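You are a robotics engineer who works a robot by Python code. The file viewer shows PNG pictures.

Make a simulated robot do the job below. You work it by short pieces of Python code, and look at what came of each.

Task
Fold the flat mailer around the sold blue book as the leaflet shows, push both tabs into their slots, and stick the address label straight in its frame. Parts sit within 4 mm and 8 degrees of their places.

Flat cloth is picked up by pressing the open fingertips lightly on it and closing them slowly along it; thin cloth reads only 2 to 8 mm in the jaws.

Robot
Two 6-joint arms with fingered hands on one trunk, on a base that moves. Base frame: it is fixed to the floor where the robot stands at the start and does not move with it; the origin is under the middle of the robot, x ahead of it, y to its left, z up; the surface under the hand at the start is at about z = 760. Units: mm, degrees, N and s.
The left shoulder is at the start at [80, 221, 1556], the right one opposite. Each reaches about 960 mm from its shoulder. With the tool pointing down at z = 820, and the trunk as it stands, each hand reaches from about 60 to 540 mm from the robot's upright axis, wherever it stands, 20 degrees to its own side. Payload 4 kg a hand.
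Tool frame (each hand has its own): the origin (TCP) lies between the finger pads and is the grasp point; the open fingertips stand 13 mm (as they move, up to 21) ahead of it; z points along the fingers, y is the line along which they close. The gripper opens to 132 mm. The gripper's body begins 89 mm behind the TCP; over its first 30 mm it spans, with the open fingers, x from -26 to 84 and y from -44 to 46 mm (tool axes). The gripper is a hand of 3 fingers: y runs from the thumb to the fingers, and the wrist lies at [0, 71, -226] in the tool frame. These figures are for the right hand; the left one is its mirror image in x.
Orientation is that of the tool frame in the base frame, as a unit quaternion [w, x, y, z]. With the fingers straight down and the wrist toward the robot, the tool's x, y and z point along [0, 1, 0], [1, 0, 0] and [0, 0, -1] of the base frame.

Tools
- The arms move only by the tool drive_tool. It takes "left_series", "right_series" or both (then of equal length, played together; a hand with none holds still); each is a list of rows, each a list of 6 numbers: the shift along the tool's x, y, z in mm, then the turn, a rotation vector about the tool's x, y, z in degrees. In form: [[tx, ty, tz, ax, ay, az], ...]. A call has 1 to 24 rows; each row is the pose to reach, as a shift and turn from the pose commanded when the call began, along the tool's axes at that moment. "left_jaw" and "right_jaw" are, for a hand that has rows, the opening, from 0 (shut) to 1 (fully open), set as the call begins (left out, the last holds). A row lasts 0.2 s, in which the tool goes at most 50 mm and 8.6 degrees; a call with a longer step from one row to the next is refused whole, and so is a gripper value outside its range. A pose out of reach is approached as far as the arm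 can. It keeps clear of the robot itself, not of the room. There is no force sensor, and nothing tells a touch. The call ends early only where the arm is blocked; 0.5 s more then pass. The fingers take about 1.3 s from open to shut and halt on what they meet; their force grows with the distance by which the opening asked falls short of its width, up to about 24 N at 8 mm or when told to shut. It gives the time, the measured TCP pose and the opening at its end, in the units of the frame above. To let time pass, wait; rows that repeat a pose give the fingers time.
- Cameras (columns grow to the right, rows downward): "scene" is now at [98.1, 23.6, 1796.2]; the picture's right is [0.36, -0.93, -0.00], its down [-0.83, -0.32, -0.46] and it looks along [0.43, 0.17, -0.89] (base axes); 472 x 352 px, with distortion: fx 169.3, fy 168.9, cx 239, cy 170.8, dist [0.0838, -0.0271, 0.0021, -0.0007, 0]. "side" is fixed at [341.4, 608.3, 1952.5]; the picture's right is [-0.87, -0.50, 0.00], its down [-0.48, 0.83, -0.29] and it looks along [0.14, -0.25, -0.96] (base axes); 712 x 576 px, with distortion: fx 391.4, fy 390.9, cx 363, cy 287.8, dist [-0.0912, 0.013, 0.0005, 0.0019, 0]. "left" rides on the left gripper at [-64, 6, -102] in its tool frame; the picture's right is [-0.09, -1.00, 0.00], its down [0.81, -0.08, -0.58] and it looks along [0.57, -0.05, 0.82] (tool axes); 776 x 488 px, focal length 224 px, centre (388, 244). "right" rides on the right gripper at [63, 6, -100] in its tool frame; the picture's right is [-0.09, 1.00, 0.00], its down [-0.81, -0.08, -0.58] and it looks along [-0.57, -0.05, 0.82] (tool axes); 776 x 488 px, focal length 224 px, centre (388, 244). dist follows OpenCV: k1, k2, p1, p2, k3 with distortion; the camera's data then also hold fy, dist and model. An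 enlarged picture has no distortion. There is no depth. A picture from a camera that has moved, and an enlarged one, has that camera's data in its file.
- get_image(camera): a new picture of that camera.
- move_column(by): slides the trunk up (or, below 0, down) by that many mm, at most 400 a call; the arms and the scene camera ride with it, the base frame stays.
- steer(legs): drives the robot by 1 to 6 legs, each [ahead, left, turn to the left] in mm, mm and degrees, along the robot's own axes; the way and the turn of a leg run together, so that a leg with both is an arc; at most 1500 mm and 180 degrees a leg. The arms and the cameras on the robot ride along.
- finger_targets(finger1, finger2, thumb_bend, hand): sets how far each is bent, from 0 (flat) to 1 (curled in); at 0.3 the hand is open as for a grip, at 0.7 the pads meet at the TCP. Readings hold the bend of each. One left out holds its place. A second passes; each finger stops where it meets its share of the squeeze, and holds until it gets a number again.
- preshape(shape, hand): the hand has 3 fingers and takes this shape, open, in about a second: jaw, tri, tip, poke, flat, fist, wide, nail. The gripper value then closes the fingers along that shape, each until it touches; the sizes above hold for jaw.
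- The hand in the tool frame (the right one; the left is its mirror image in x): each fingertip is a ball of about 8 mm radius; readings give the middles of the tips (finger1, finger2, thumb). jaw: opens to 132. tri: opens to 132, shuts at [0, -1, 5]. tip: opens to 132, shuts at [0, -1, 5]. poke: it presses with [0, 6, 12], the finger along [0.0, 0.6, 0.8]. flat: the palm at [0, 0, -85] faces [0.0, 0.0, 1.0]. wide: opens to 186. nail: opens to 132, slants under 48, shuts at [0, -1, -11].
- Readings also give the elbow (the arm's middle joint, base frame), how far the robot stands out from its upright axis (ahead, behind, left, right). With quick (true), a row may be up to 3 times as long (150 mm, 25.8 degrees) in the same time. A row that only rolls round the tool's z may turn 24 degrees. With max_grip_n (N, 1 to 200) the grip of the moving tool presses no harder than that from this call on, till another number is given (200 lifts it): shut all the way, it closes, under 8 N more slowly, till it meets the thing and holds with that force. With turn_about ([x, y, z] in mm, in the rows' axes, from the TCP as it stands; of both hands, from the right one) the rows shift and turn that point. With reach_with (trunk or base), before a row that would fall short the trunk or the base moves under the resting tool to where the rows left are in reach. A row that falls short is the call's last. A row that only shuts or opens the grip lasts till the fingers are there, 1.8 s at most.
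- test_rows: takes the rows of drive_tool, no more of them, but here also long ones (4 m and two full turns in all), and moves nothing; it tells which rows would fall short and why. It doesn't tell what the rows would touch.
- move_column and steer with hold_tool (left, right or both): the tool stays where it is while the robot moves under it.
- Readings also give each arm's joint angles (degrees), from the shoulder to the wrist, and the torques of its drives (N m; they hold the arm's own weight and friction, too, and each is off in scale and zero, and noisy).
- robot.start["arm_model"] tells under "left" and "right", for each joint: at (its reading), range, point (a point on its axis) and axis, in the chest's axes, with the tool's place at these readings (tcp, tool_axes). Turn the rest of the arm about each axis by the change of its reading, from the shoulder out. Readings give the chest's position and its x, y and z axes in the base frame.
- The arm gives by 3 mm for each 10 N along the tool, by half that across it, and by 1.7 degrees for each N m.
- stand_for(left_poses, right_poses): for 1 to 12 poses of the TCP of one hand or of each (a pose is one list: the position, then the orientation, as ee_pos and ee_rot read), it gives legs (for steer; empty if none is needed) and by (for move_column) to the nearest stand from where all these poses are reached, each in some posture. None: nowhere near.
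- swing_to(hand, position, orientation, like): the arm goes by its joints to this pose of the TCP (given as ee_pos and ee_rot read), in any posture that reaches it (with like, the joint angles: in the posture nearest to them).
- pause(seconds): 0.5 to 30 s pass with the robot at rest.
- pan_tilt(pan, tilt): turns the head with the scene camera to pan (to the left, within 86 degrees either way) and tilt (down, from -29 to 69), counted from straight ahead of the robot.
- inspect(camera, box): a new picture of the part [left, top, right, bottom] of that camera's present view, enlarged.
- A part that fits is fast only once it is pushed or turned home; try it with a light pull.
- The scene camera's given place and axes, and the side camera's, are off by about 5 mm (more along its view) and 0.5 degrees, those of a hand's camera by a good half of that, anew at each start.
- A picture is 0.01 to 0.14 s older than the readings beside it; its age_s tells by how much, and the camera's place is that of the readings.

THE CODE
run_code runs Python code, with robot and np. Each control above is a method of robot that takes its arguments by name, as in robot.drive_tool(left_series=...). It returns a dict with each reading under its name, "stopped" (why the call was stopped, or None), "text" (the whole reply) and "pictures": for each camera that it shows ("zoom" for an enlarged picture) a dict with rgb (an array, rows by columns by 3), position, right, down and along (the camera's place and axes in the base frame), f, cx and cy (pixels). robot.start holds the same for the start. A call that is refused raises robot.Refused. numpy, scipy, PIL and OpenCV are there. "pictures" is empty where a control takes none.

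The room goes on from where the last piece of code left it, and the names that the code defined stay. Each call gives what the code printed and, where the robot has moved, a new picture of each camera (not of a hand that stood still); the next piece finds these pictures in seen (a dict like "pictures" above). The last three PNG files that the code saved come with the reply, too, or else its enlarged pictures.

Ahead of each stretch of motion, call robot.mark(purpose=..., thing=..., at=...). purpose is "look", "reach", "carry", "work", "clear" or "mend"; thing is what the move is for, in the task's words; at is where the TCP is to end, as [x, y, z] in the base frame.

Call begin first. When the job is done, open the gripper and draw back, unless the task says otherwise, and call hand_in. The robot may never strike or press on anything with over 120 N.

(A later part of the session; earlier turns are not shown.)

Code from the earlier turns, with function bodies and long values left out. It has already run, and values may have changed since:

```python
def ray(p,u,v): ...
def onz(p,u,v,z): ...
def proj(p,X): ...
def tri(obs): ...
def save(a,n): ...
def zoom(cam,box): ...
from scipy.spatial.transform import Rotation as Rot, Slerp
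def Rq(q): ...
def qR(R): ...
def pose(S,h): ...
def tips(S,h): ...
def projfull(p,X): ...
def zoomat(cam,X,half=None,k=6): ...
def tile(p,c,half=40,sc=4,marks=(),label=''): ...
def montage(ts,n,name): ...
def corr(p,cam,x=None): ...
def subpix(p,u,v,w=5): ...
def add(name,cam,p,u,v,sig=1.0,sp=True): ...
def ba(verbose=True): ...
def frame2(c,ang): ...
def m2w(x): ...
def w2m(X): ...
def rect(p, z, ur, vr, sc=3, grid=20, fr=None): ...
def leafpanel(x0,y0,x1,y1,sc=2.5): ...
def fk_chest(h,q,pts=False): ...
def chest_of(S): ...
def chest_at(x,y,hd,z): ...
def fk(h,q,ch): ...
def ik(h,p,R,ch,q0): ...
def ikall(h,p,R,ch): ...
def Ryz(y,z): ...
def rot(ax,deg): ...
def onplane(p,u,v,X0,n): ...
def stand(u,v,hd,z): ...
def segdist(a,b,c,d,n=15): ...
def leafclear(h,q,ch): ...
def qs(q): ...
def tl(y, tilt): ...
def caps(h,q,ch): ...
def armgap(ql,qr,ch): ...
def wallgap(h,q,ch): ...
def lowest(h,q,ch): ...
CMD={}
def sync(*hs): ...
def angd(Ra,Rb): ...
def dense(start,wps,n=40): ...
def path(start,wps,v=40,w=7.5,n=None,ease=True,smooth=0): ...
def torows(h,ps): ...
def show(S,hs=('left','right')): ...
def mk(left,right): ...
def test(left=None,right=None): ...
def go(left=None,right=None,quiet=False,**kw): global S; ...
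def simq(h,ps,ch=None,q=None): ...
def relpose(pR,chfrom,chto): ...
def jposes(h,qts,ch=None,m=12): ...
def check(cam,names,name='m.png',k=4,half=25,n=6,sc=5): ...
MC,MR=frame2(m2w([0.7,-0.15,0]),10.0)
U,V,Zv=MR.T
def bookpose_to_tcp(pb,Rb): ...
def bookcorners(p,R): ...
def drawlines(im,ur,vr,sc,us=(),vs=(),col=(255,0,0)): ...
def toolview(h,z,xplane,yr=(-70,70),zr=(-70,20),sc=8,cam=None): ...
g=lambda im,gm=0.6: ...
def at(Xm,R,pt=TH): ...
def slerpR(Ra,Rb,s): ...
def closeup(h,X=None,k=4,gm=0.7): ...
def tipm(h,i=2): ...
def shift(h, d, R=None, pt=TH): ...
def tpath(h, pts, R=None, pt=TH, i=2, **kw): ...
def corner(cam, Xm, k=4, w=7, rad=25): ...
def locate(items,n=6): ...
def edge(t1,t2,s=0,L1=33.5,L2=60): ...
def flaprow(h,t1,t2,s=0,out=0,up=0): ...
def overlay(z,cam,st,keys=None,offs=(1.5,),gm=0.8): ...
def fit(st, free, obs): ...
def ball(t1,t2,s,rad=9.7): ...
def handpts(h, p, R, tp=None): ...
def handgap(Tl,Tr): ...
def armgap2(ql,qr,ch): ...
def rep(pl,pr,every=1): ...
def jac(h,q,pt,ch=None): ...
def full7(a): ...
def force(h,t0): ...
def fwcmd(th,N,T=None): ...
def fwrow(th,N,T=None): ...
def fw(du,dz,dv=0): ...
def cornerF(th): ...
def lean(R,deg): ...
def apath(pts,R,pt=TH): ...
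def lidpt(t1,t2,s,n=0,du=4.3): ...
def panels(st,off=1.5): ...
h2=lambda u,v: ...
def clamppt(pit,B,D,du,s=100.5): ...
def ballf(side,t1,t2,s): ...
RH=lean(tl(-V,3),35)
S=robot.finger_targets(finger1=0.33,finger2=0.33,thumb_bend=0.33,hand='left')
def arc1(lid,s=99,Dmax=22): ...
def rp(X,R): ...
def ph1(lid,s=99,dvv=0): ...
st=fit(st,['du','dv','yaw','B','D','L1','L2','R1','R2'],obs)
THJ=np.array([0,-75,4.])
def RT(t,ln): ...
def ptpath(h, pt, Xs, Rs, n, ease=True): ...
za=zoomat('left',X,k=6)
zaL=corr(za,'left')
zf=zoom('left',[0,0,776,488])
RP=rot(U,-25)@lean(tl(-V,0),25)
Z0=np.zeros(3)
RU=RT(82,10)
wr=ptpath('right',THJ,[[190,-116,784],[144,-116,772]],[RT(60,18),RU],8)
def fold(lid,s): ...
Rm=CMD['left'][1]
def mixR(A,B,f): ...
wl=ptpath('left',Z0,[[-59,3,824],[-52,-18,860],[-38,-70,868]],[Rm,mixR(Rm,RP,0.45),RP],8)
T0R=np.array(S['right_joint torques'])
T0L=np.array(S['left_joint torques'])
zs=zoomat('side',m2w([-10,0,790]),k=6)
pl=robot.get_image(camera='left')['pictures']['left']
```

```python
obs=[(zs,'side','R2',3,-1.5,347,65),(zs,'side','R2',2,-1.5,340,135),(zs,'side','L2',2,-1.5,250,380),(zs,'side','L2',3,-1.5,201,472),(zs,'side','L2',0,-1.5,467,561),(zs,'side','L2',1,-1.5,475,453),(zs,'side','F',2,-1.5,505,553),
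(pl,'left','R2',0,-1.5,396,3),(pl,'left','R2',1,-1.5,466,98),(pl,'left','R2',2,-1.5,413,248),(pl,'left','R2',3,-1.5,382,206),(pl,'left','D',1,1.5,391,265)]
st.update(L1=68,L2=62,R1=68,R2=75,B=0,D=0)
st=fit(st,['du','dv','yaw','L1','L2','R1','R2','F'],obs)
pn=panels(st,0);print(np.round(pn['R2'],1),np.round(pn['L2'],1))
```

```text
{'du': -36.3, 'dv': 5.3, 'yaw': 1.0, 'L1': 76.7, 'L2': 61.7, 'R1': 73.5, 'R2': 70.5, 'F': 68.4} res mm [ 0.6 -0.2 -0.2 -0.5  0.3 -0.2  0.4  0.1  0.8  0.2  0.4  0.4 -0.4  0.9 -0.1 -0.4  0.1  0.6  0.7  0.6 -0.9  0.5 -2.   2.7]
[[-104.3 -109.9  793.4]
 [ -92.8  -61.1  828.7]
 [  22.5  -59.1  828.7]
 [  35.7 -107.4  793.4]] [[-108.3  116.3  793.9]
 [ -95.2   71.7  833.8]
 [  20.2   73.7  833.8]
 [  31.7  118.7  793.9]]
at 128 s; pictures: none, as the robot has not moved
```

```python
RP=rot(U,-38)@lean(tl(-V,0),22)
PM=np.array([0,-0.5,4.7]);Xp=np.array([-32,-73.8,818.7]);zt=MR.T@RP[:,2]
wl=ptpath('left',PM,[Xp-34*zt,Xp],[RP,RP],6)
rep(wl,None,every=5)
robot.mark(purpose='reach',thing='right side flap of the mailer',at=[float(x) for x in wl[-1][0]])
go(wl,None,left_jaw=31/186)
go([CMD['left']],None,left_jaw=0.0)
print([np.round(tipm('left',i),1) for i in range(3)],force('left',T0L))
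```

```text
0 [-35, -28, 124, -23, -89, -42] 0 [-6, 6, 71, 44, -69, -88] 0 arms 226 hands 118 leaf 145 wall 306 128
5 [-23, -28, 116, -11, -74, -51] 0 [-6, 6, 71, 44, -69, -88] 0 arms 254 hands 111 leaf 123 wall 301 128
left m [-35.6 -70.3 821.2] err [-1.8  1.2 -1.2] ang 0.2 w 30.4 q [-23, -29, 116, -11, -74, -51] tips [[-11.9, 23.1, 5.0], [11.8, 23.6, 4.6], [0.1, -24.1, 4.1]]
t 130.0 stopped None chest [165.8, 149.0, 1430.5] base [163.7, 149.7, 9.8]
left m [-35.  -70.8 821. ] err [-1.3  0.7 -1.4] ang 0.1 w 1.9 q [-23, -29, 116, -11, -73, -51] tips [[-12.0, 9.0, 5.4], [12.0, 6.2, 5.1], [-0.7, -8.3, 3.5]]
t 131.6 stopped None chest [166.0, 148.7, 1430.5] base [163.7, 149.7, 9.8]
[array([-44.1, -83.7, 819.1]), array([-22. , -75.8, 824.6]), array([-34.4, -66.4, 813.1])] [-1.8  2.9  0.8]
at 132 s; pictures: scene, left, side
```

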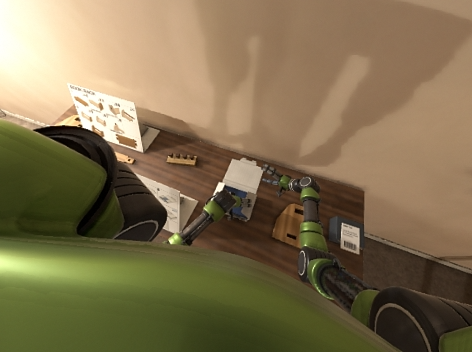

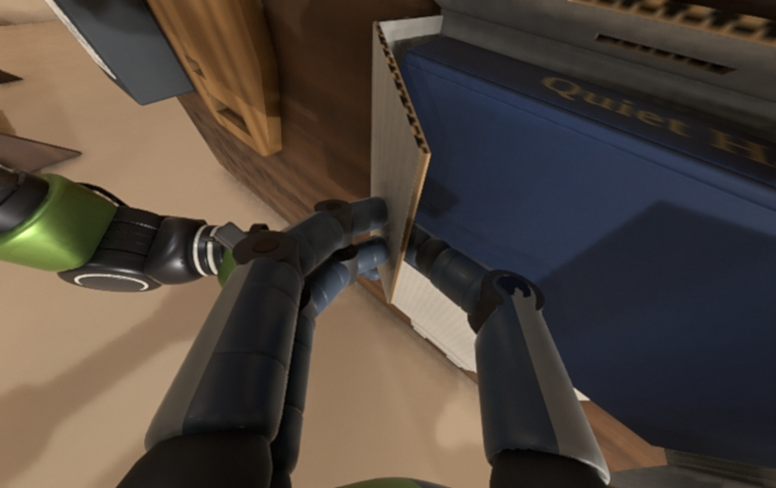

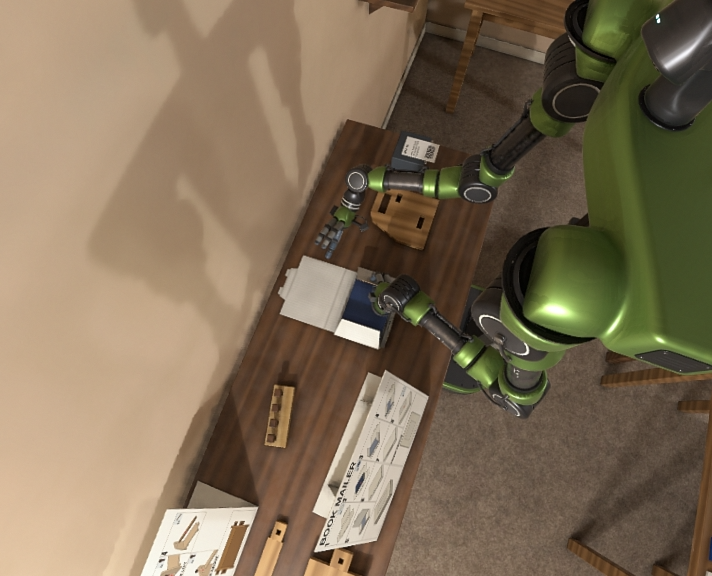

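```python
LP0=(CMD['left'][0].copy(),CMD['left'][1].copy())
wl=[shift('left',[0,dv_,dz]) for dv_,dz in ((-1,3),(-2.5,9),(-2.5,17),(-1.5,25),(-0.5,32),(0,36))]
robot.mark(purpose='work',thing='right side flap of the mailer',at=[float(x) for x in wl[-1][0]])
go(wl,None)
print([np.round(tipm('left',i),1) for i in range(3)],force('left',T0L))
pr=robot.get_image(camera='right')['pictures']['right'];save(g(pr['rgb'],.7),'a.png')
zs=zoomat('side',m2w([60,0,790]),k=5);save(g(zs['rgb'],.8),'b.png')
```

```text
left m [-34.8 -70.  857.7] err [-1.   1.5 -0.7] ang 0.2 w 1.9 q [-24, -30, 123, -11, -79, -51] tips [[-12.2, 6.8, 4.3], [12.4, 7.0, 4.9], [0.5, -7.2, 1.6]]
t 133.3 stopped None chest [166.1, 149.1, 1430.4] base [163.7, 149.7, 9.8]
[array([-44.5, -80.6, 855.1]), array([-21.5, -75.5, 862.1]), array([-33.7, -65.1, 852.3])] [-1.5  0.6  4.2]
at 133 s; pictures: scene, left, side, a.png, b.png
```

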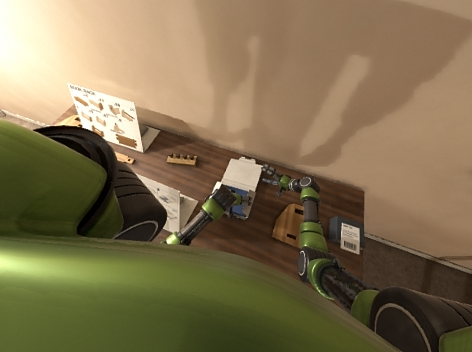

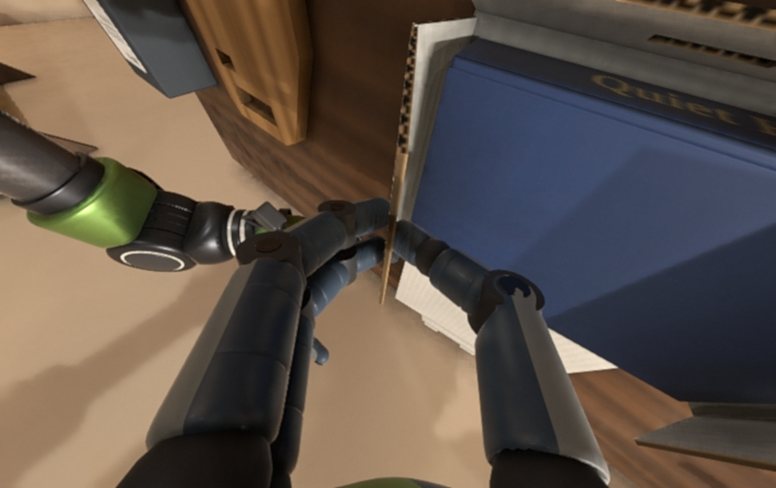

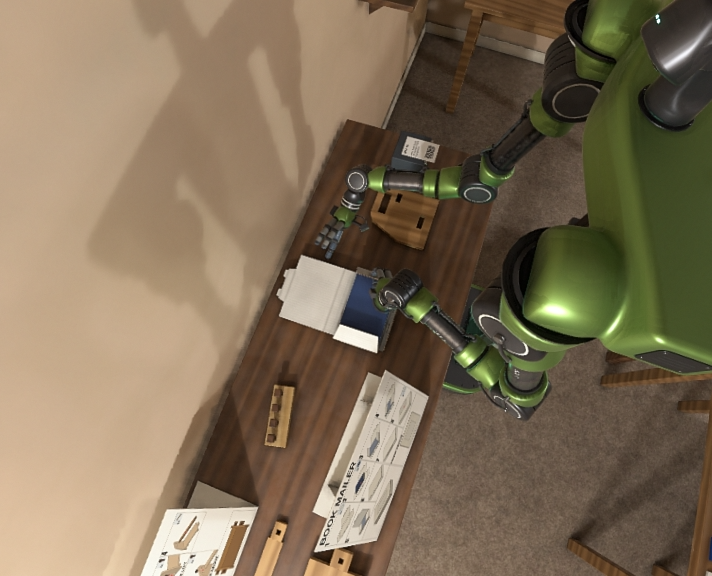

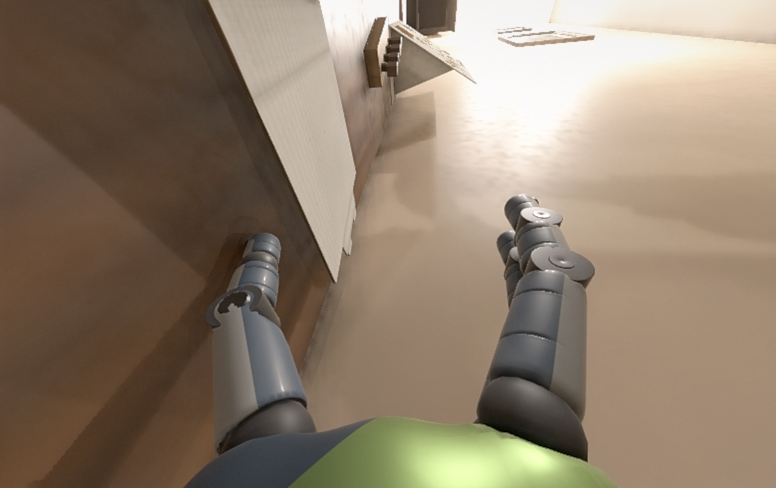

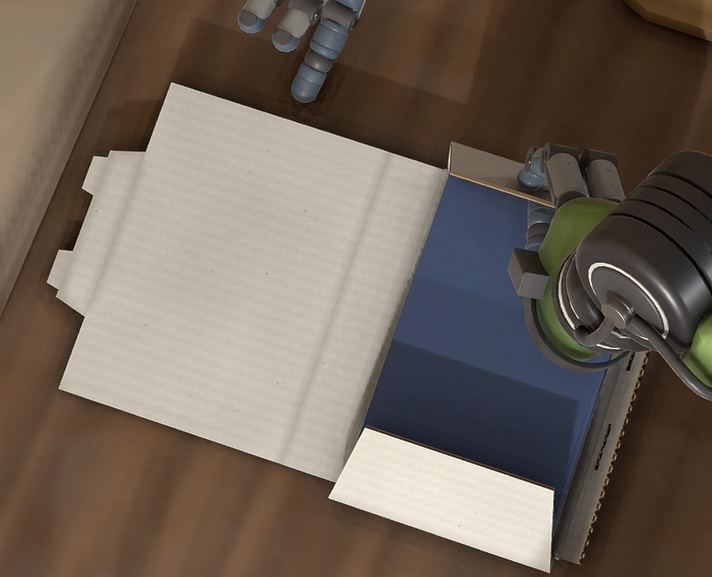

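```python
pl=robot.get_image(camera='left')['pictures']['left']
for o in ([(corr(zs,'side'),171.5,83.5),(corr(pr,'right'),338.5,283.5),(corr(pl,'left'),396.5,298.5)],[(corr(zs,'side'),390.5,151.5),(corr(pr,'right'),252.5,104.5)]):
    Y=tri(o);print(w2m(Y[0]),Y[1])
print(w2m(onz(corr(zs,'side'),59.5,388.5,763)),w2m(onz(corr(zs,'side'),335.5,481.5,763)))
```

```text
[222.8 -84.7 789.8] [array([-0.8,  0.3]), array([-0.3, -0.6]), array([-0.5, -0.2])]
[ 74.8 -89.4 787.4] [array([-0.8, -0.4]), array([-0.8, -1.4])]
[219.3 119.7 763. ] [ 35.4 116.9 763. ]
at 133 s; pictures: none, as the robot has not moved
```

```python
RU=RT(85,6)
wr=[at(x,mixR(CMD['right'][1],RU,f),THJ) for x,f in (([144,-108,771],.3),([144,-92,770.3],.6),([144,-77,770.3],.9),([144,-69,770.3],1))]
wl=[CMD['left']]*4+[shift('left',[0,dv_,dz]) for dv_,dz in ((0,-5),(1,-14),(3,-23),(6,-31),(9,-37),(11,-40))]
robot.mark(purpose='work',thing='lid of the mailer',at=[float(x) for x in wr[-1][0]])
go(wl,wr)
print([np.round(tipm('left',i),1) for i in range(3)],force('left',T0L),tipm('right'),force('right',T0R))
pr=robot.get_image(camera='right')['pictures']['right'];save(g(pr['rgb'],.7),'a.png')
zs=zoomat('side',m2w([60,0,790]),k=5);save(g(zs['rgb'],.8),'b.png')
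```

```text
left m [-34.8 -61.5 820.4] err [-1.1 -1.   2. ] ang 0.2 w 2.0 q [-20, -30, 116, -10, -72, -54] tips [[-12.1, 7.5, 5.4], [12.1, 6.4, 4.3], [-0.1, -8.0, 2.7]]
right m [143.  -66.9 845.7] err [-0.5 -0.5  0.3] ang 0.4 w 131.4 q [-11, 10, 63, 47, -66, -90] tips [[11.8, 73.8, 4.6], [-12.3, 73.8, 4.6], [0.4, -75.9, 3.5]]
t 135.7 stopped None chest [165.9, 148.9, 1430.5] base [163.7, 149.7, 9.8]
[array([-44. , -73.2, 817.5]), array([-22. , -66.2, 824.8]), array([-33.9, -56.7, 813.5])] [-0.8  0.9 -4.6] [142.7 -70.3 769.8] [-0.1 -1.3  2.9]
at 136 s; pictures: scene, right, left, side, a.png, b.png
```

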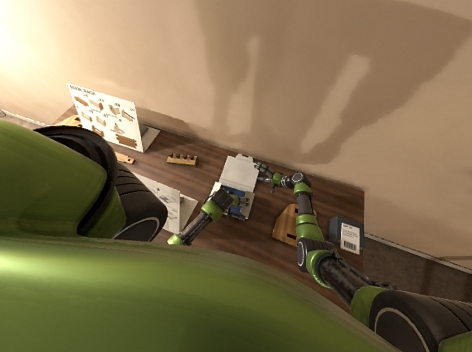

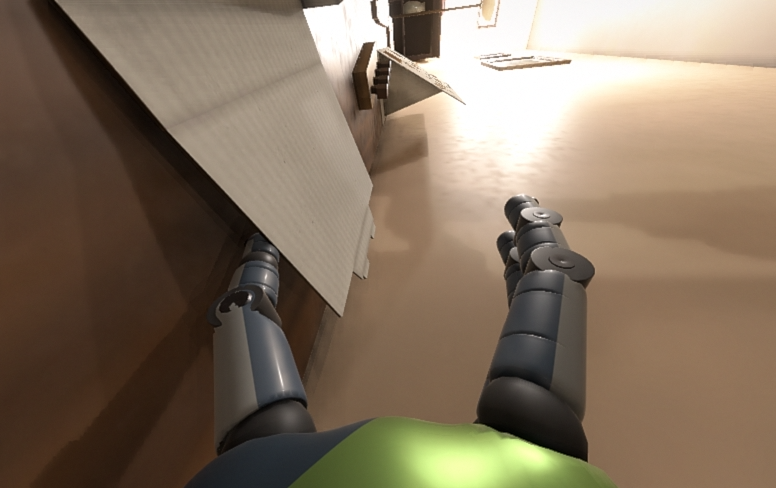

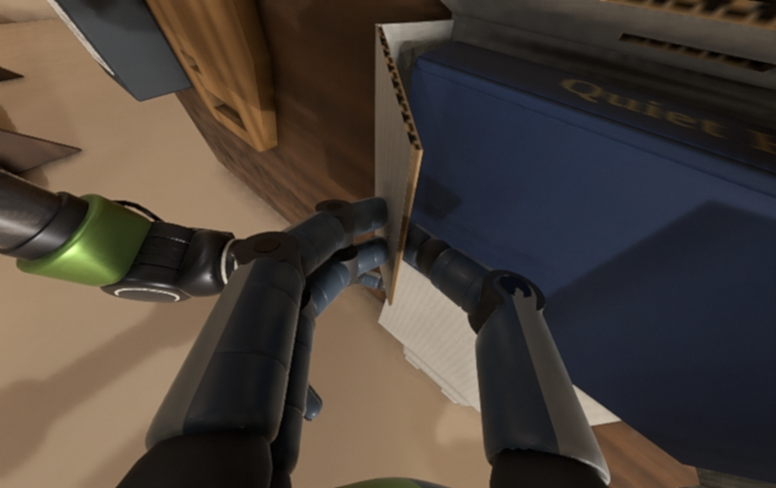

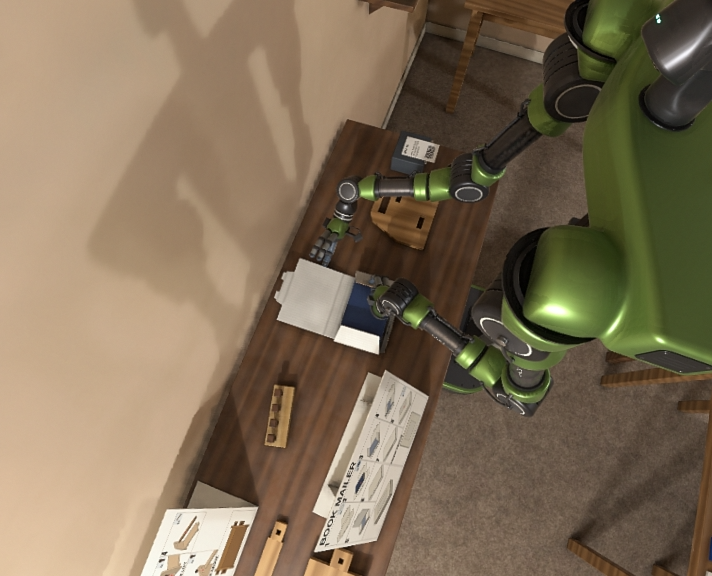

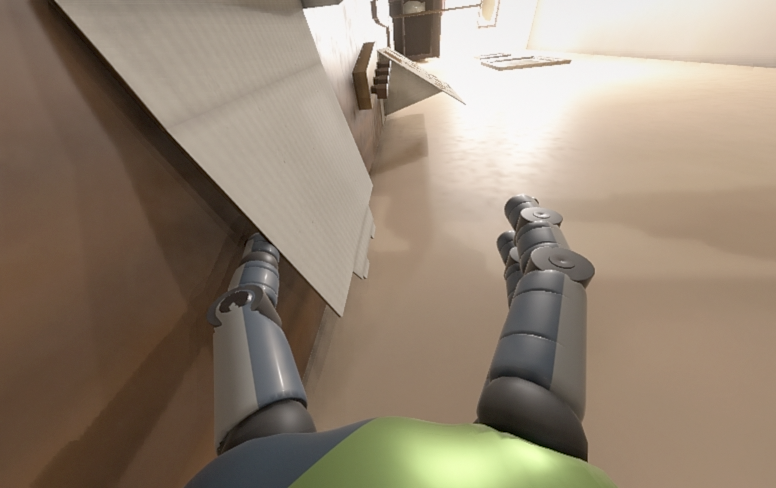

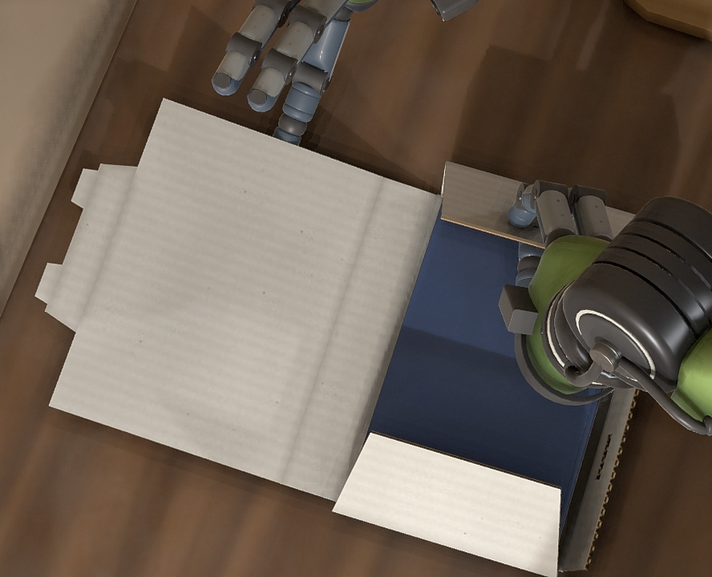

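```python
pl=robot.get_image(camera='left')['pictures']['left']
obs=[(zs,'side','D',1,1.5,163,98),(zs,'side','D',2,1.5,49,405),(zs,'side','B',3,1.5,335,500),(zs,'side','K',0,1.5,137,166),(zs,'side','K',3,1.5,76,331),(zs,'side','D',0,1.5,381,176),
(zs,'side','R2',3,-1.5,446,161),(zs,'side','R2',2,-1.5,441,217),(zs,'side','L2',2,-1.5,370,434),(zs,'side','L2',3,-1.5,333,511),(zs,'side','L2',1,-1.5,562,489),(zs,'side','F',2,-1.5,589,570),
(pr,'right','D',1,1.5,343,317),(pr,'right','D',0,1.5,173,135),(pr,'right','D',2,1.5,373,186),(pl,'left','D',1,1.5,378,322),(pl,'left','R2',0,-1.5,375,24),(pl,'left','R2',1,-1.5,416,150)]
st=fit(st,['du','dv','yaw','B','D','L1','L2','R1','R2','F'],obs)
pn=panels(st,0);print(np.round(pn['D'],1),np.round(pn['R2'],1),np.round(pn['L2'],1))
save(overlay(pl,'left',st,keys=['book','R1','R2','F','base'],offs=(1.5,)),'a.png')
```

```text
{'du': -37.7, 'dv': 20.5, 'yaw': 2.8, 'B': 6.7, 'D': 6.2, 'L1': 73.9, 'L2': 64.1, 'R1': 69.3, 'R2': 72.9, 'F': 66.1} res mm [-1.  -0.6 -1.   0.1  1.9  0.7 -0.6 -0.2 -0.9  0.3  1.1  0.1 -0.5 -0.4 -0.2 -0.1  0.3 -0.5 -0.5 -0.2 -1.   0.3  0.  -0.   0.8  0.5 -0.8 -1.5  0.8 -1.2  0.6
 -2.1  0.   0.5  0.1  0.1]
[[ 76.4 -78.  765.8]
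 [221.8 -70.8 799. ]
 [211.5 136.9 799. ]
 [ 66.1 129.8 765.8]] [[-101.8  -99.   792.7]
 [ -91.9  -51.   829.4]
 [  23.4  -45.4  829.4]
 [  38.   -92.1  792.7]] [[-113.2  130.7  793.5]
 [ -98.7   86.7  833.6]
 [  16.6   92.4  833.6]
 [  26.6  137.6  793.5]]
at 136 s; pictures: a.png
```

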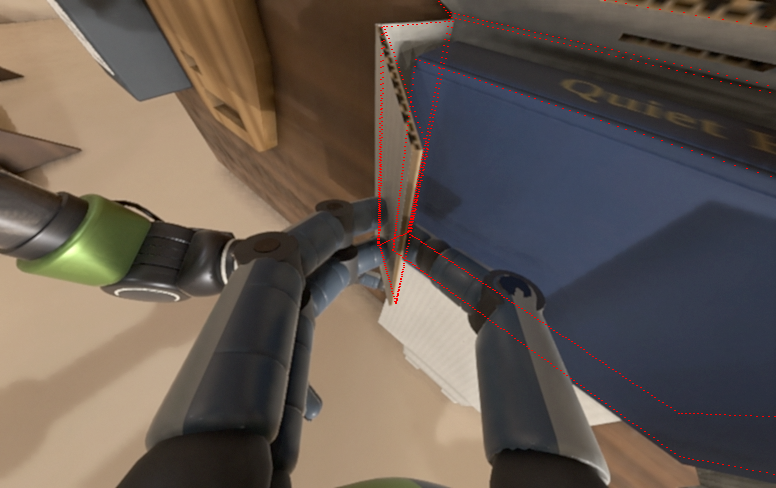

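```python
def Q(x,s=None):
    s=st if s is None else s
    return np.asarray(x,float)@rot([0,0,1],s['yaw']).T+[s['du'],s['dv'],0]
def Qi(x,s=None):
    s=st if s is None else s
    return (np.asarray(x,float)-[s['du'],s['dv'],0])@rot([0,0,1],s['yaw'])
def QR(R,s=None): return rot(Zv,(st if s is None else s)['yaw'])@R
RU=QR(RT(89,3))
wr=ptpath('right',THJ,[[143,-47,775.5]],[RU],4)
zt=MR.T@CMD['left'][1][:,2]
wl=[CMD['left'],shift('left',-6*zt),shift('left',-20*zt),shift('left',-36*zt+[0,0,2])]
robot.mark(purpose='clear',thing='right side flap of the mailer',at=[float(x) for x in wl[-1][0]])
go(wl,wr,left_jaw=28/186)
RHp=QR(RH)
wl=ptpath('left',Z0,[Q([-20,-15,872]),Q([-23,0,856])],[mixR(CMD['left'][1],RHp,.7),RHp],7)
rep(wl,None,every=3)
robot.mark(purpose='reach',thing='side flaps of the mailer',at=[float(x) for x in m2w(Q([-23,0,803]))])
print([np.round(Qi(w2m(p))).tolist() for p,R in wl])
```

```text
left m [-48.2 -38.7 846.8] err [-0.9  1.3  0.1] ang 0.2 w 27.0 q [-16, -33, 123, -9, -74, -59] tips [[-11.4, 21.4, 5.0], [12.4, 21.7, 5.3], [0.5, -22.8, 3.9]]
right m [143.3 -48.  851.5] err [0.4 1.7 0.9] ang 0.2 w 131.4 q [-12, 16, 54, 53, -68, -99] tips [[11.8, 73.8, 4.6], [-12.3, 73.8, 4.6], [-0.2, -75.6, 5.1]]
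t 137.1 stopped None chest [166.3, 149.1, 1430.4] base [163.7, 149.7, 9.8]
0 [-18, -33, 123, -12, -76, -56] 0 [-12, 16, 54, 53, -68, -99] 0 arms 259 hands 131 leaf 119 wall 316 112
3 [-35, -35, 127, -34, -87, -40] 0 [-12, 16, 54, 53, -68, -99] 0 arms 229 hands 153 leaf 125 wall 323 112
6 [-49, -33, 121, -48, -99, -29] 0 [-12, 16, 54, 53, -68, -99] 0 arms 198 hands 162 leaf 130 wall 326 112
[[-13.0, -55.0, 850.0], [-15.0, -44.0, 856.0], [-17.0, -33.0, 862.0], [-19.0, -22.0, 868.0], [-20.0, -13.0, 869.0], [-22.0, -4.0, 860.0], [-23.0, 0.0, 856.0]]
at 137 s; pictures: scene, right, left, side
```

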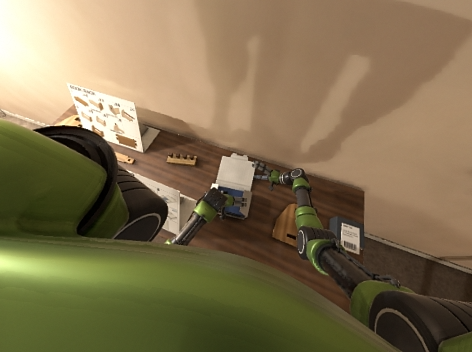

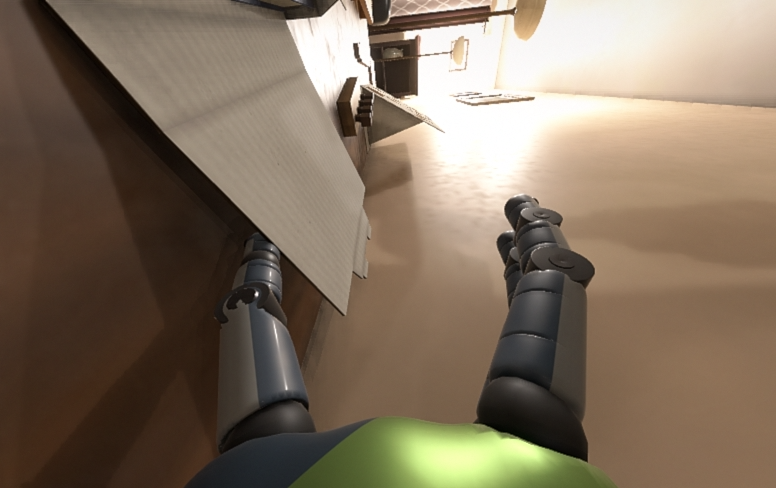

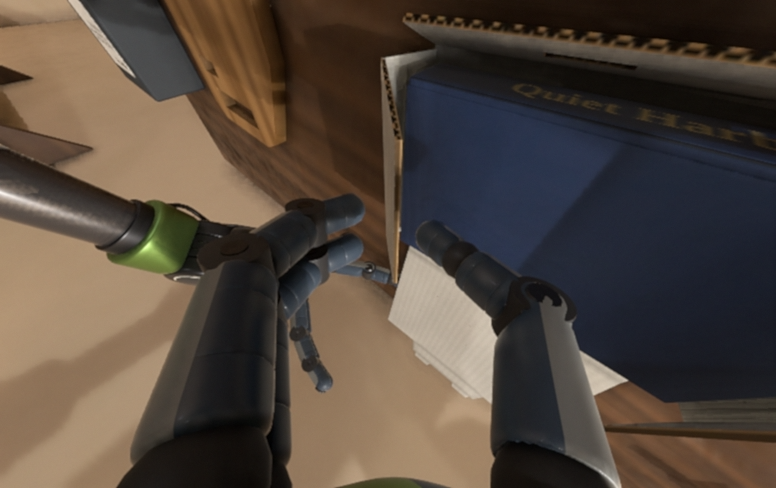

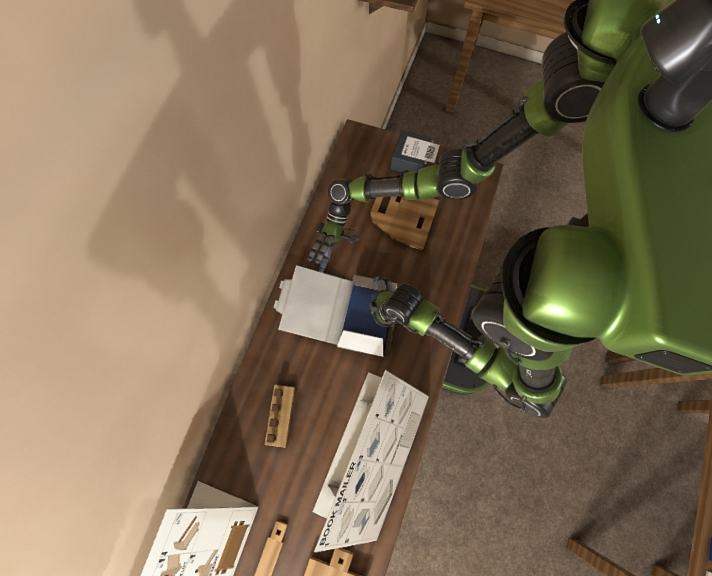

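```python
zs=zoomat('side',m2w([60,30,790]),k=5);save(g(zs['rgb'],.8),'a.png')
pr=robot.get_image(camera='right')['pictures']['right'];pl=robot.get_image(camera='left')['pictures']['left']
zb=zoomat('right',tips(S,'right')[2],k=4);save(g(zb['rgb'],.55),'b.png')
za=zoomat('left',tips(S,'right')[2],k=6);save(g(za['rgb'],.55),'c.png');print(proj(corr(za,'left'),tips(S,'right')[2]))
```

```text
[396.8 263.1]
at 137 s; pictures: a.png, b.png, c.png
```

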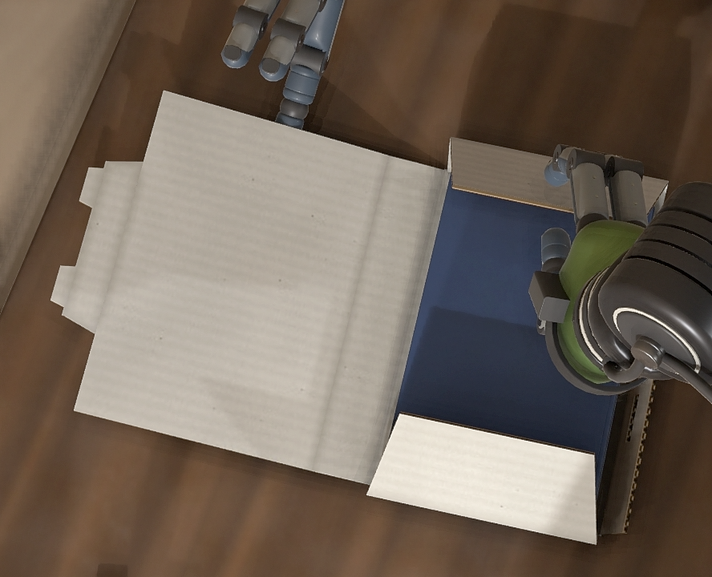

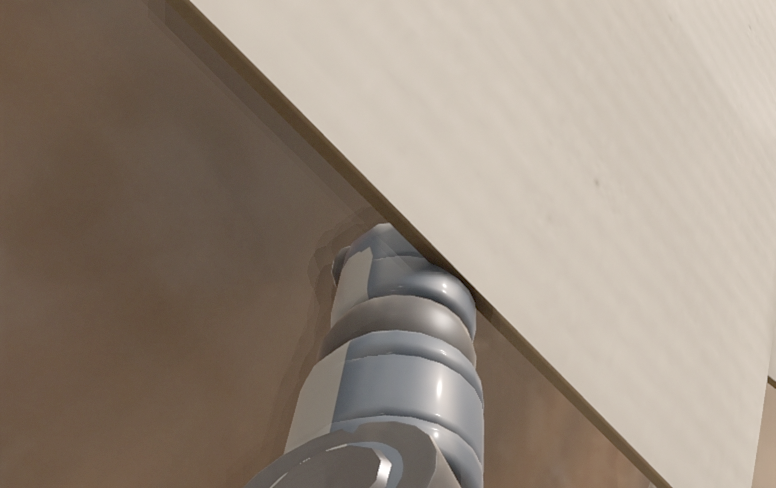

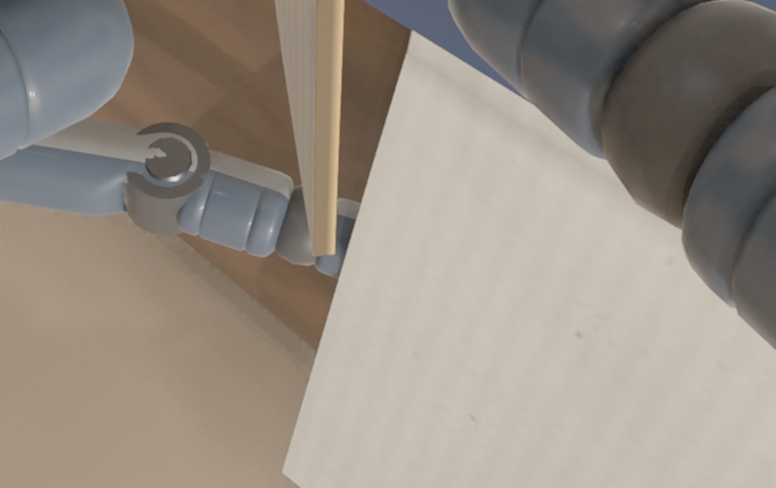

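```python
obs=[(zs,'side','D',1,1.5,163,91),(zs,'side','D',2,1.5,74,410),(zs,'side','B',3,1.5,369,484),(zs,'side','K',0,1.5,142,162),(zs,'side','K',3,1.5,94,333),(zs,'side','D',0,1.5,389,156),
(zs,'side','R2',3,-1.5,451,137),(zs,'side','R2',2,-1.5,452,186),(zs,'side','R2',0,-1.5,669,179),(zs,'side','L2',2,-1.5,398,415),(zs,'side','L2',3,-1.5,366,495),(zs,'side','L2',1,-1.5,595,455),(zs,'side','L2',0,-1.5,597,544),(zs,'side','F',2,-1.5,627,533),
(pr,'right','D',1,1.5,346,315),(pr,'right','D',0,1.5,166,134),(pr,'right','D',2,1.5,364,187),(za,'left','D',1,1.5,283,471),(pl,'left','R2',0,-1.5,381,58),(pl,'left','R2',1,-1.5,397,139),(pl,'left','F',1,-1.5,405,14)]
st=fit(st,['du','dv','yaw','B','D','L1','L2','R1','R2','F'],obs)
pn=panels(st,0);print(np.round(pn['D'],1),np.round(Qi(pn['R2']),1),np.round(Qi(pn['L2']),1),Qi(tipm('right')))
save(overlay(pl,'left',st,keys=['book','R1','R2','F','base'],offs=(1.5,)),'a.png')
```

```text
{'du': -43.5, 'dv': 28.7, 'yaw': 7.6, 'B': 7.4, 'D': 8.4, 'L1': 74.2, 'L2': 63.6, 'R1': 70.9, 'R2': 65.6, 'F': 68.4} res mm [-1.  -0.3 -1.   0.7  1.1  0.4 -0.2 -0.1 -0.2  0.8 -0.6 -0.3 -0.8 -0.4  0.2 -0.3 -0.6  0.7  1.2 -0.1  0.5 -0.  -0.5  0.4 -0.  -0.  -0.5 -0.3  0.   1.  -1.
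 -0.8  1.6  0.9  0.6 -0.5 -0.3 -0.9  0.3 -0.1 -0.2 -0.4]
[[ 78.2 -60.1 766.3]
 [220.6 -41.2 806.9]
 [193.3 165.  806.9]
 [ 50.8 146.1 766.3]] [[ -70.  -115.4  793. ]
 [ -57.7  -71.8  834.2]
 [  57.7  -71.8  834.2]
 [  70.  -115.4  793. ]] [[-70.  113.6 793.5]
 [-57.7  69.1 833.9]
 [ 57.7  69.1 833.9]
 [ 70.  113.6 793.5]] [176.2 -96.8 775.8]
at 137 s; pictures: a.png
```

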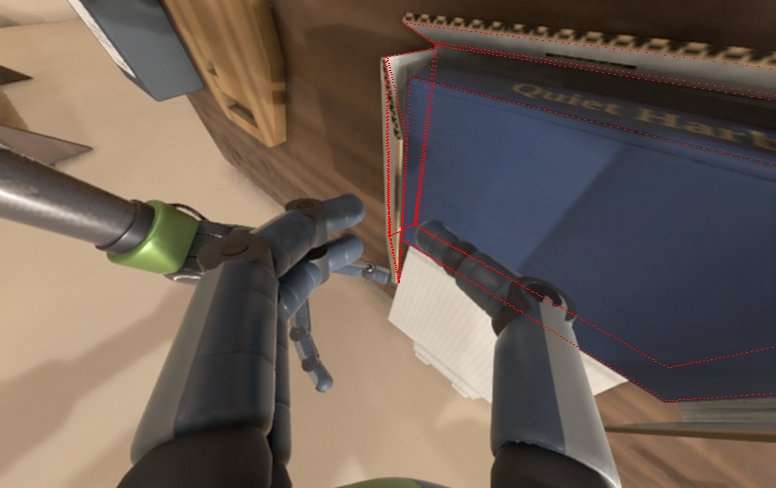

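```python
RHp=QR(RH)
wl=ptpath('left',Z0,[Q([-20,-15,874]),Q([-23,0,858])],[mixR(CMD['left'][1],RHp,.75),RHp],7,ease=False)
wl+=[at(Q([-23,0,z]),RHp,Z0) for z in (843,830,819,810,804,802.5)]
rep(wl,None,every=6)
robot.mark(purpose='work',thing='side flaps of the mailer',at=[float(x) for x in wl[-1][0]])
go(wl,None,left_jaw=147/186)
print([np.round(Qi(tipm('left',i)),1) for i in range(3)])
S=robot.finger_targets(finger1=0.33,finger2=0.33,thumb_bend=0.33,hand='left')
show(S,['left'])
print([np.round(Qi(tipm('left',i)),1) for i in range(3)])
zs=zoomat('side',m2w([60,30,790]),k=5);save(overlay(zs,'side',st,keys=['B','D','K','F']),'a.png')
```

```text
0 [-20, -34, 124, -15, -77, -53] 0 [-12, 16, 54, 53, -68, -99] 0 arms 256 hands 134 leaf 121 wall 317 112
6 [-50, -33, 121, -47, -104, -26] 0 [-12, 16, 54, 53, -68, -99] 0 arms 194 hands 168 leaf 128 wall 325 112
12 [-50, -31, 110, -46, -98, -19] 0 [-12, 16, 54, 53, -68, -99] 0 arms 199 hands 168 leaf 134 wall 325 112
left m [-69.  26. 806.] err [-2.7  0.4  3.5] ang 0.3 w 148.3 q [-51, -32, 111, -46, -99, -18] tips [[-12.0, 82.1, 0.0], [12.2, 81.3, 1.0], [-0.6, -83.3, -0.7]]
t 140.2 stopped None chest [165.9, 148.9, 1430.6] base [163.7, 149.7, 9.8]
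[array([-38.3, -81.2, 802.5]), array([-17.9, -80.6, 815.6]), array([-23.6,  83.9, 802.7])]
left m [-68.7  27.8 811.1] err [-2.4  2.1  8.6] ang 1.4 w 130.4 q [-52, -32, 112, -46, -101, -19] tips [[-12.1, 78.1, 1.9], [12.2, 69.6, 4.6], [-0.3, -67.1, 5.2]]
t 141.2 stopped None chest [164.3, 148.3, 1433.5] base [163.6, 149.8, 9.8]
[array([-35.8, -75.6, 804.2]), array([-14.2, -67.4, 815.9]), array([-20.7,  69.3, 805.3])]
at 141 s; pictures: scene, left, side, a.png
```

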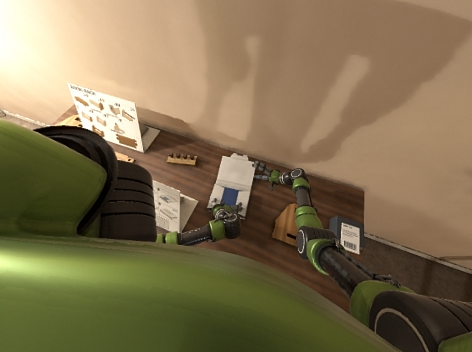

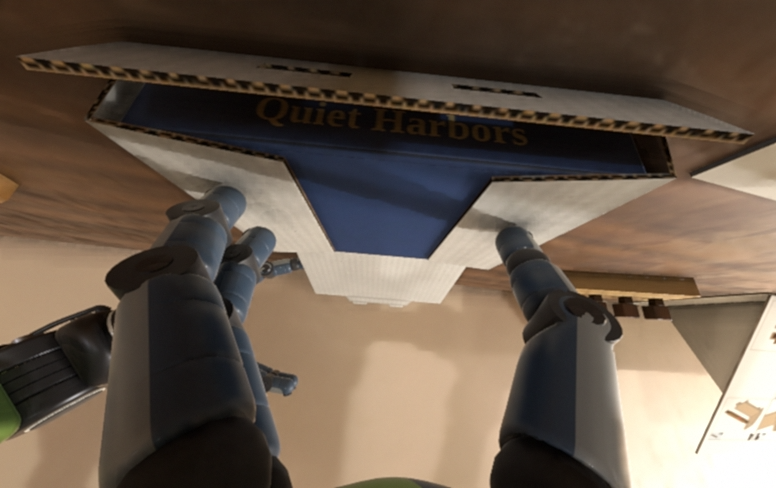

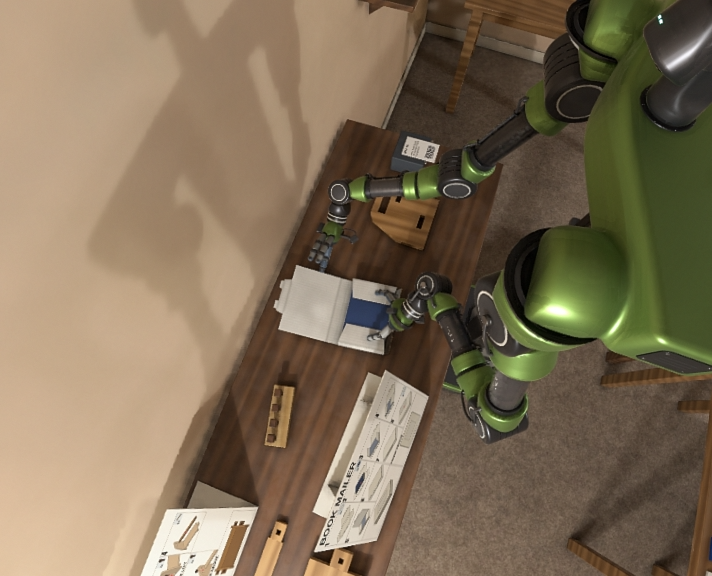

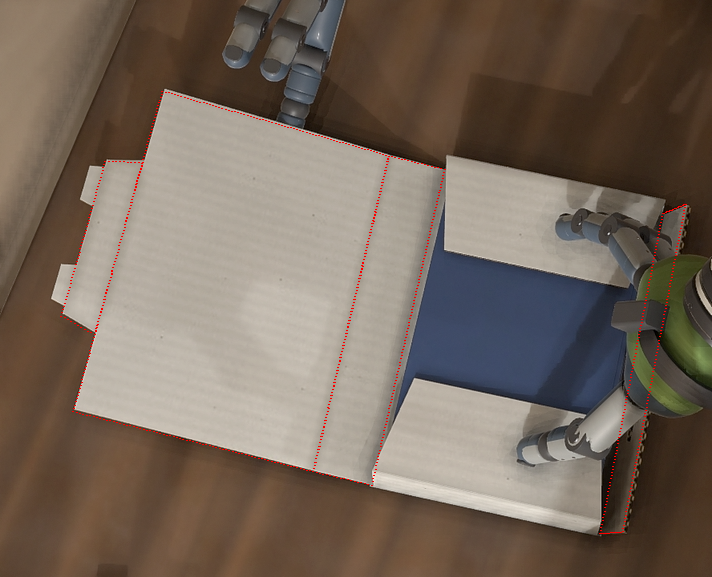

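```python
def Rfold(th,k=0.11):
    t=np.radians(th);n=np.array([-np.sin(t),0,np.cos(t)])
    z=np.array([0,1.,0])+k*n;z/=np.linalg.norm(z);y=np.array([0,0,1.])-z*z[2];y/=np.linalg.norm(y)
    return QR(MR@np.stack([np.cross(y,z),y,z],1))
def foldp(th,s,v=-81,B=None,n=9.7):
    D=min(19.5,th*0.47);B_=th-D
    if B_>91: B_=91;D=th-91
    if B is not None: B_=B;D=th-B
    u,z=lidpt(B_,D,s,n,0);return Q([u,v,z])
seq=[(19,69,-96,.06),(24,68,-92,.11),(31,67,-86,.11),(40,66,-82,.11),(50,65,-81,.11),(60,63.5,-81,.11),(70,62,-81,.11),(80,61,-81,.11),(90,60,-81,.11),(100,60,-81,.11),(108,61,-81,.11),(112,62,-81,.11)]
wr=[at(foldp(t,s,v),Rfold(t,k),THJ) for t,s,v,k in seq]
print([np.round(Qi(foldp(t,s,v))).tolist() for t,s,v,k in seq])
rep(None,wr);test(None,wr)
```

```text
[[177.0, -96.0, 781.0], [174.0, -92.0, 788.0], [170.0, -86.0, 798.0], [164.0, -82.0, 810.0], [153.0, -81.0, 824.0], [141.0, -81.0, 836.0], [126.0, -81.0, 845.0], [111.0, -81.0, 852.0], [94.0, -81.0, 856.0], [78.0, -81.0, 859.0], [64.0, -81.0, 859.0], [57.0, -81.0, 860.0]]
0 [-52, -32, 112, -46, -101, -19] 0 [-10, 30, 27, 58, -70, -116] 0 arms 227 hands 190 leaf 133 wall 332 71
1 [-52, -32, 112, -46, -101, -19] 0 [-10, 34, 19, 61, -71, -122] 0 arms 236 hands 191 leaf 133 wall 332 67
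2 [-52, -32, 112, -46, -101, -19] 0 [-11, 29, 31, 59, -74, -115] 0 arms 221 hands 187 leaf 133 wall 332 69
3 [-52, -32, 112, -46, -101, -19] 0 [-12, 25, 41, 57, -77, -110] 0 arms 212 hands 181 leaf 133 wall 332 73
4 [-52, -32, 112, -46, -101, -19] 0 [-12, 21, 50, 55, -80, -106] 0 arms 205 hands 174 leaf 133 wall 332 81
5 [-52, -32, 112, -46, -101, -19] 0 [-12, 17, 58, 54, -82, -102] 0 arms 200 hands 165 leaf 133 wall 332 91
6 [-52, -32, 112, -46, -101, -19] 0 [-13, 14, 65, 53, -84, -99] 0 arms 196 hands 154 leaf 133 wall 332 104
7 [-52, -32, 112, -46, -101, -19] 0 [-13, 11, 71, 51, -86, -96] 0 arms 192 hands 143 leaf 133 wall 332 119
8 [-52, -32, 112, -46, -101, -19] 0 [-14, 8, 77, 50, -87, -94] 0 arms 189 hands 131 leaf 133 wall 332 135
9 [-52, -32, 112, -46, -101, -19] 0 [-15, 5, 82, 49, -88, -92] 0 arms 177 hands 118 leaf 133 wall 332 153
10 [-52, -32, 112, -46, -101, -19] 0 [-15, 3, 85, 48, -88, -90] 0 arms 165 hands 106 leaf 133 wall 332 168
11 [-52, -32, 112, -46, -101, -19] 0 [-15, 2, 87, 48, -88, -90] 0 arms 159 hands 100 leaf 133 wall 332 175
every row is in reach
right fingertips at the last pose, as now bent (base frame): [[526.0, 316.0, 1009.0], [548.0, 325.0, 1009.0], [541.0, 314.0, 860.0]]
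at 141 s; pictures: scene, side
```

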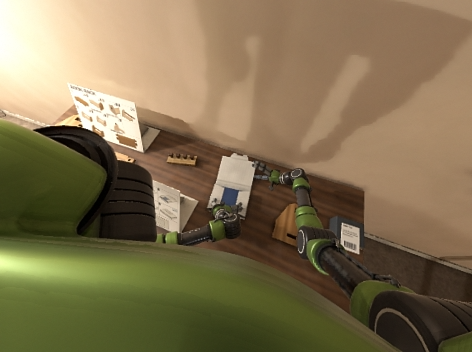

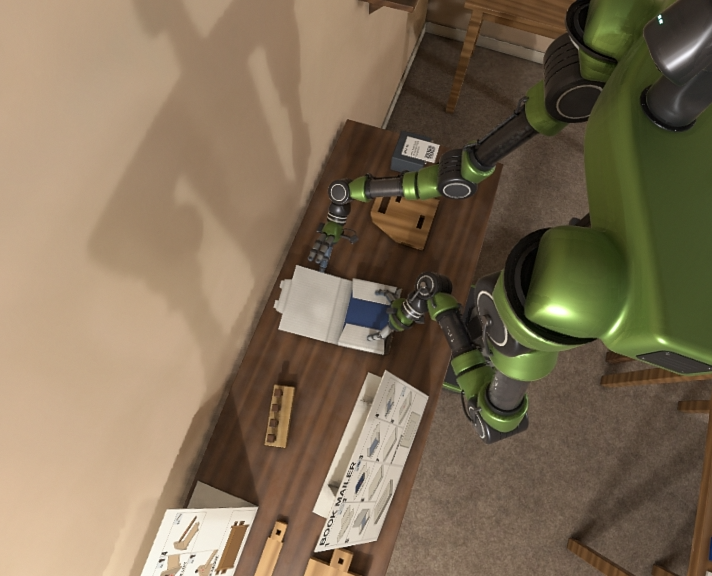

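```python
def Rfold(th,k=0.11,kx=0):
    t=np.radians(th);n=np.array([-np.sin(t),0,np.cos(t)])
    z=np.array([kx,1.,0])+k*n;z/=np.linalg.norm(z);y=np.array([0,0,1.])-z*z[2];y/=np.linalg.norm(y)
    return QR(MR@np.stack([np.cross(y,z),y,z],1))
seq=[(19,69,-96.5,.03,.13),(24,68,-94,.08,.12),(31,67,-89,.12,.10),(39,66,-84,.13,.07),(47,65,-81,.13,.04),(55,64,-80,.12,.02),(60,63.5,-80,.11,0)]
wr=[at(foldp(t,s,v),Rfold(t,k,kx),THJ) for t,s,v,k,kx in seq]
rep(None,wr,every=2)
robot.mark(purpose='work',thing='lid and back wall of the mailer',at=[float(x) for x in wr[-1][0]])
go(None,wr)
print(Qi(tipm('right')),force('right',T0R))
zs=zoomat('side',m2w([40,30,820]),k=5);save(overlay(zs,'side',dict(st,B=40.5,D=19.5),keys=['B','D','K','F']),'a.png')
pr=robot.get_image(camera='right')['pictures']['right'];save(overlay(pr,'right',dict(st,B=40.5,D=19.5),keys=['B','D','K'],gm=.65),'b.png')
```

```text
0 [-52, -32, 112, -46, -101, -19] 0 [-11, 19, 47, 56, -68, -103] 0 arms 204 hands 172 leaf 133 wall 332 103
2 [-52, -32, 112, -46, -101, -19] 0 [-11, 22, 42, 60, -72, -109] 0 arms 210 hands 177 leaf 133 wall 332 91
4 [-52, -32, 112, -46, -101, -19] 0 [-12, 21, 49, 57, -78, -106] 0 arms 205 hands 176 leaf 133 wall 332 84
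6 [-52, -32, 112, -46, -101, -19] 0 [-12, 17, 58, 54, -82, -102] 0 arms 199 hands 164 leaf 133 wall 332 91
right m [107.  -39.6 909.5] err [-1.1  0.5 -0.8] ang 0.4 w 131.1 q [-13, 16, 61, 54, -83, -101] tips [[11.8, 73.8, 4.6], [-12.3, 73.8, 4.6], [0.5, -73.8, 5.2]]
t 143.1 stopped None chest [164.4, 148.2, 1433.4] base [163.7, 149.7, 9.8]
[139.2 -78.5 836.1] [-2.  -1.7  4.8]
at 143 s; pictures: scene, right, side, a.png, b.png
```

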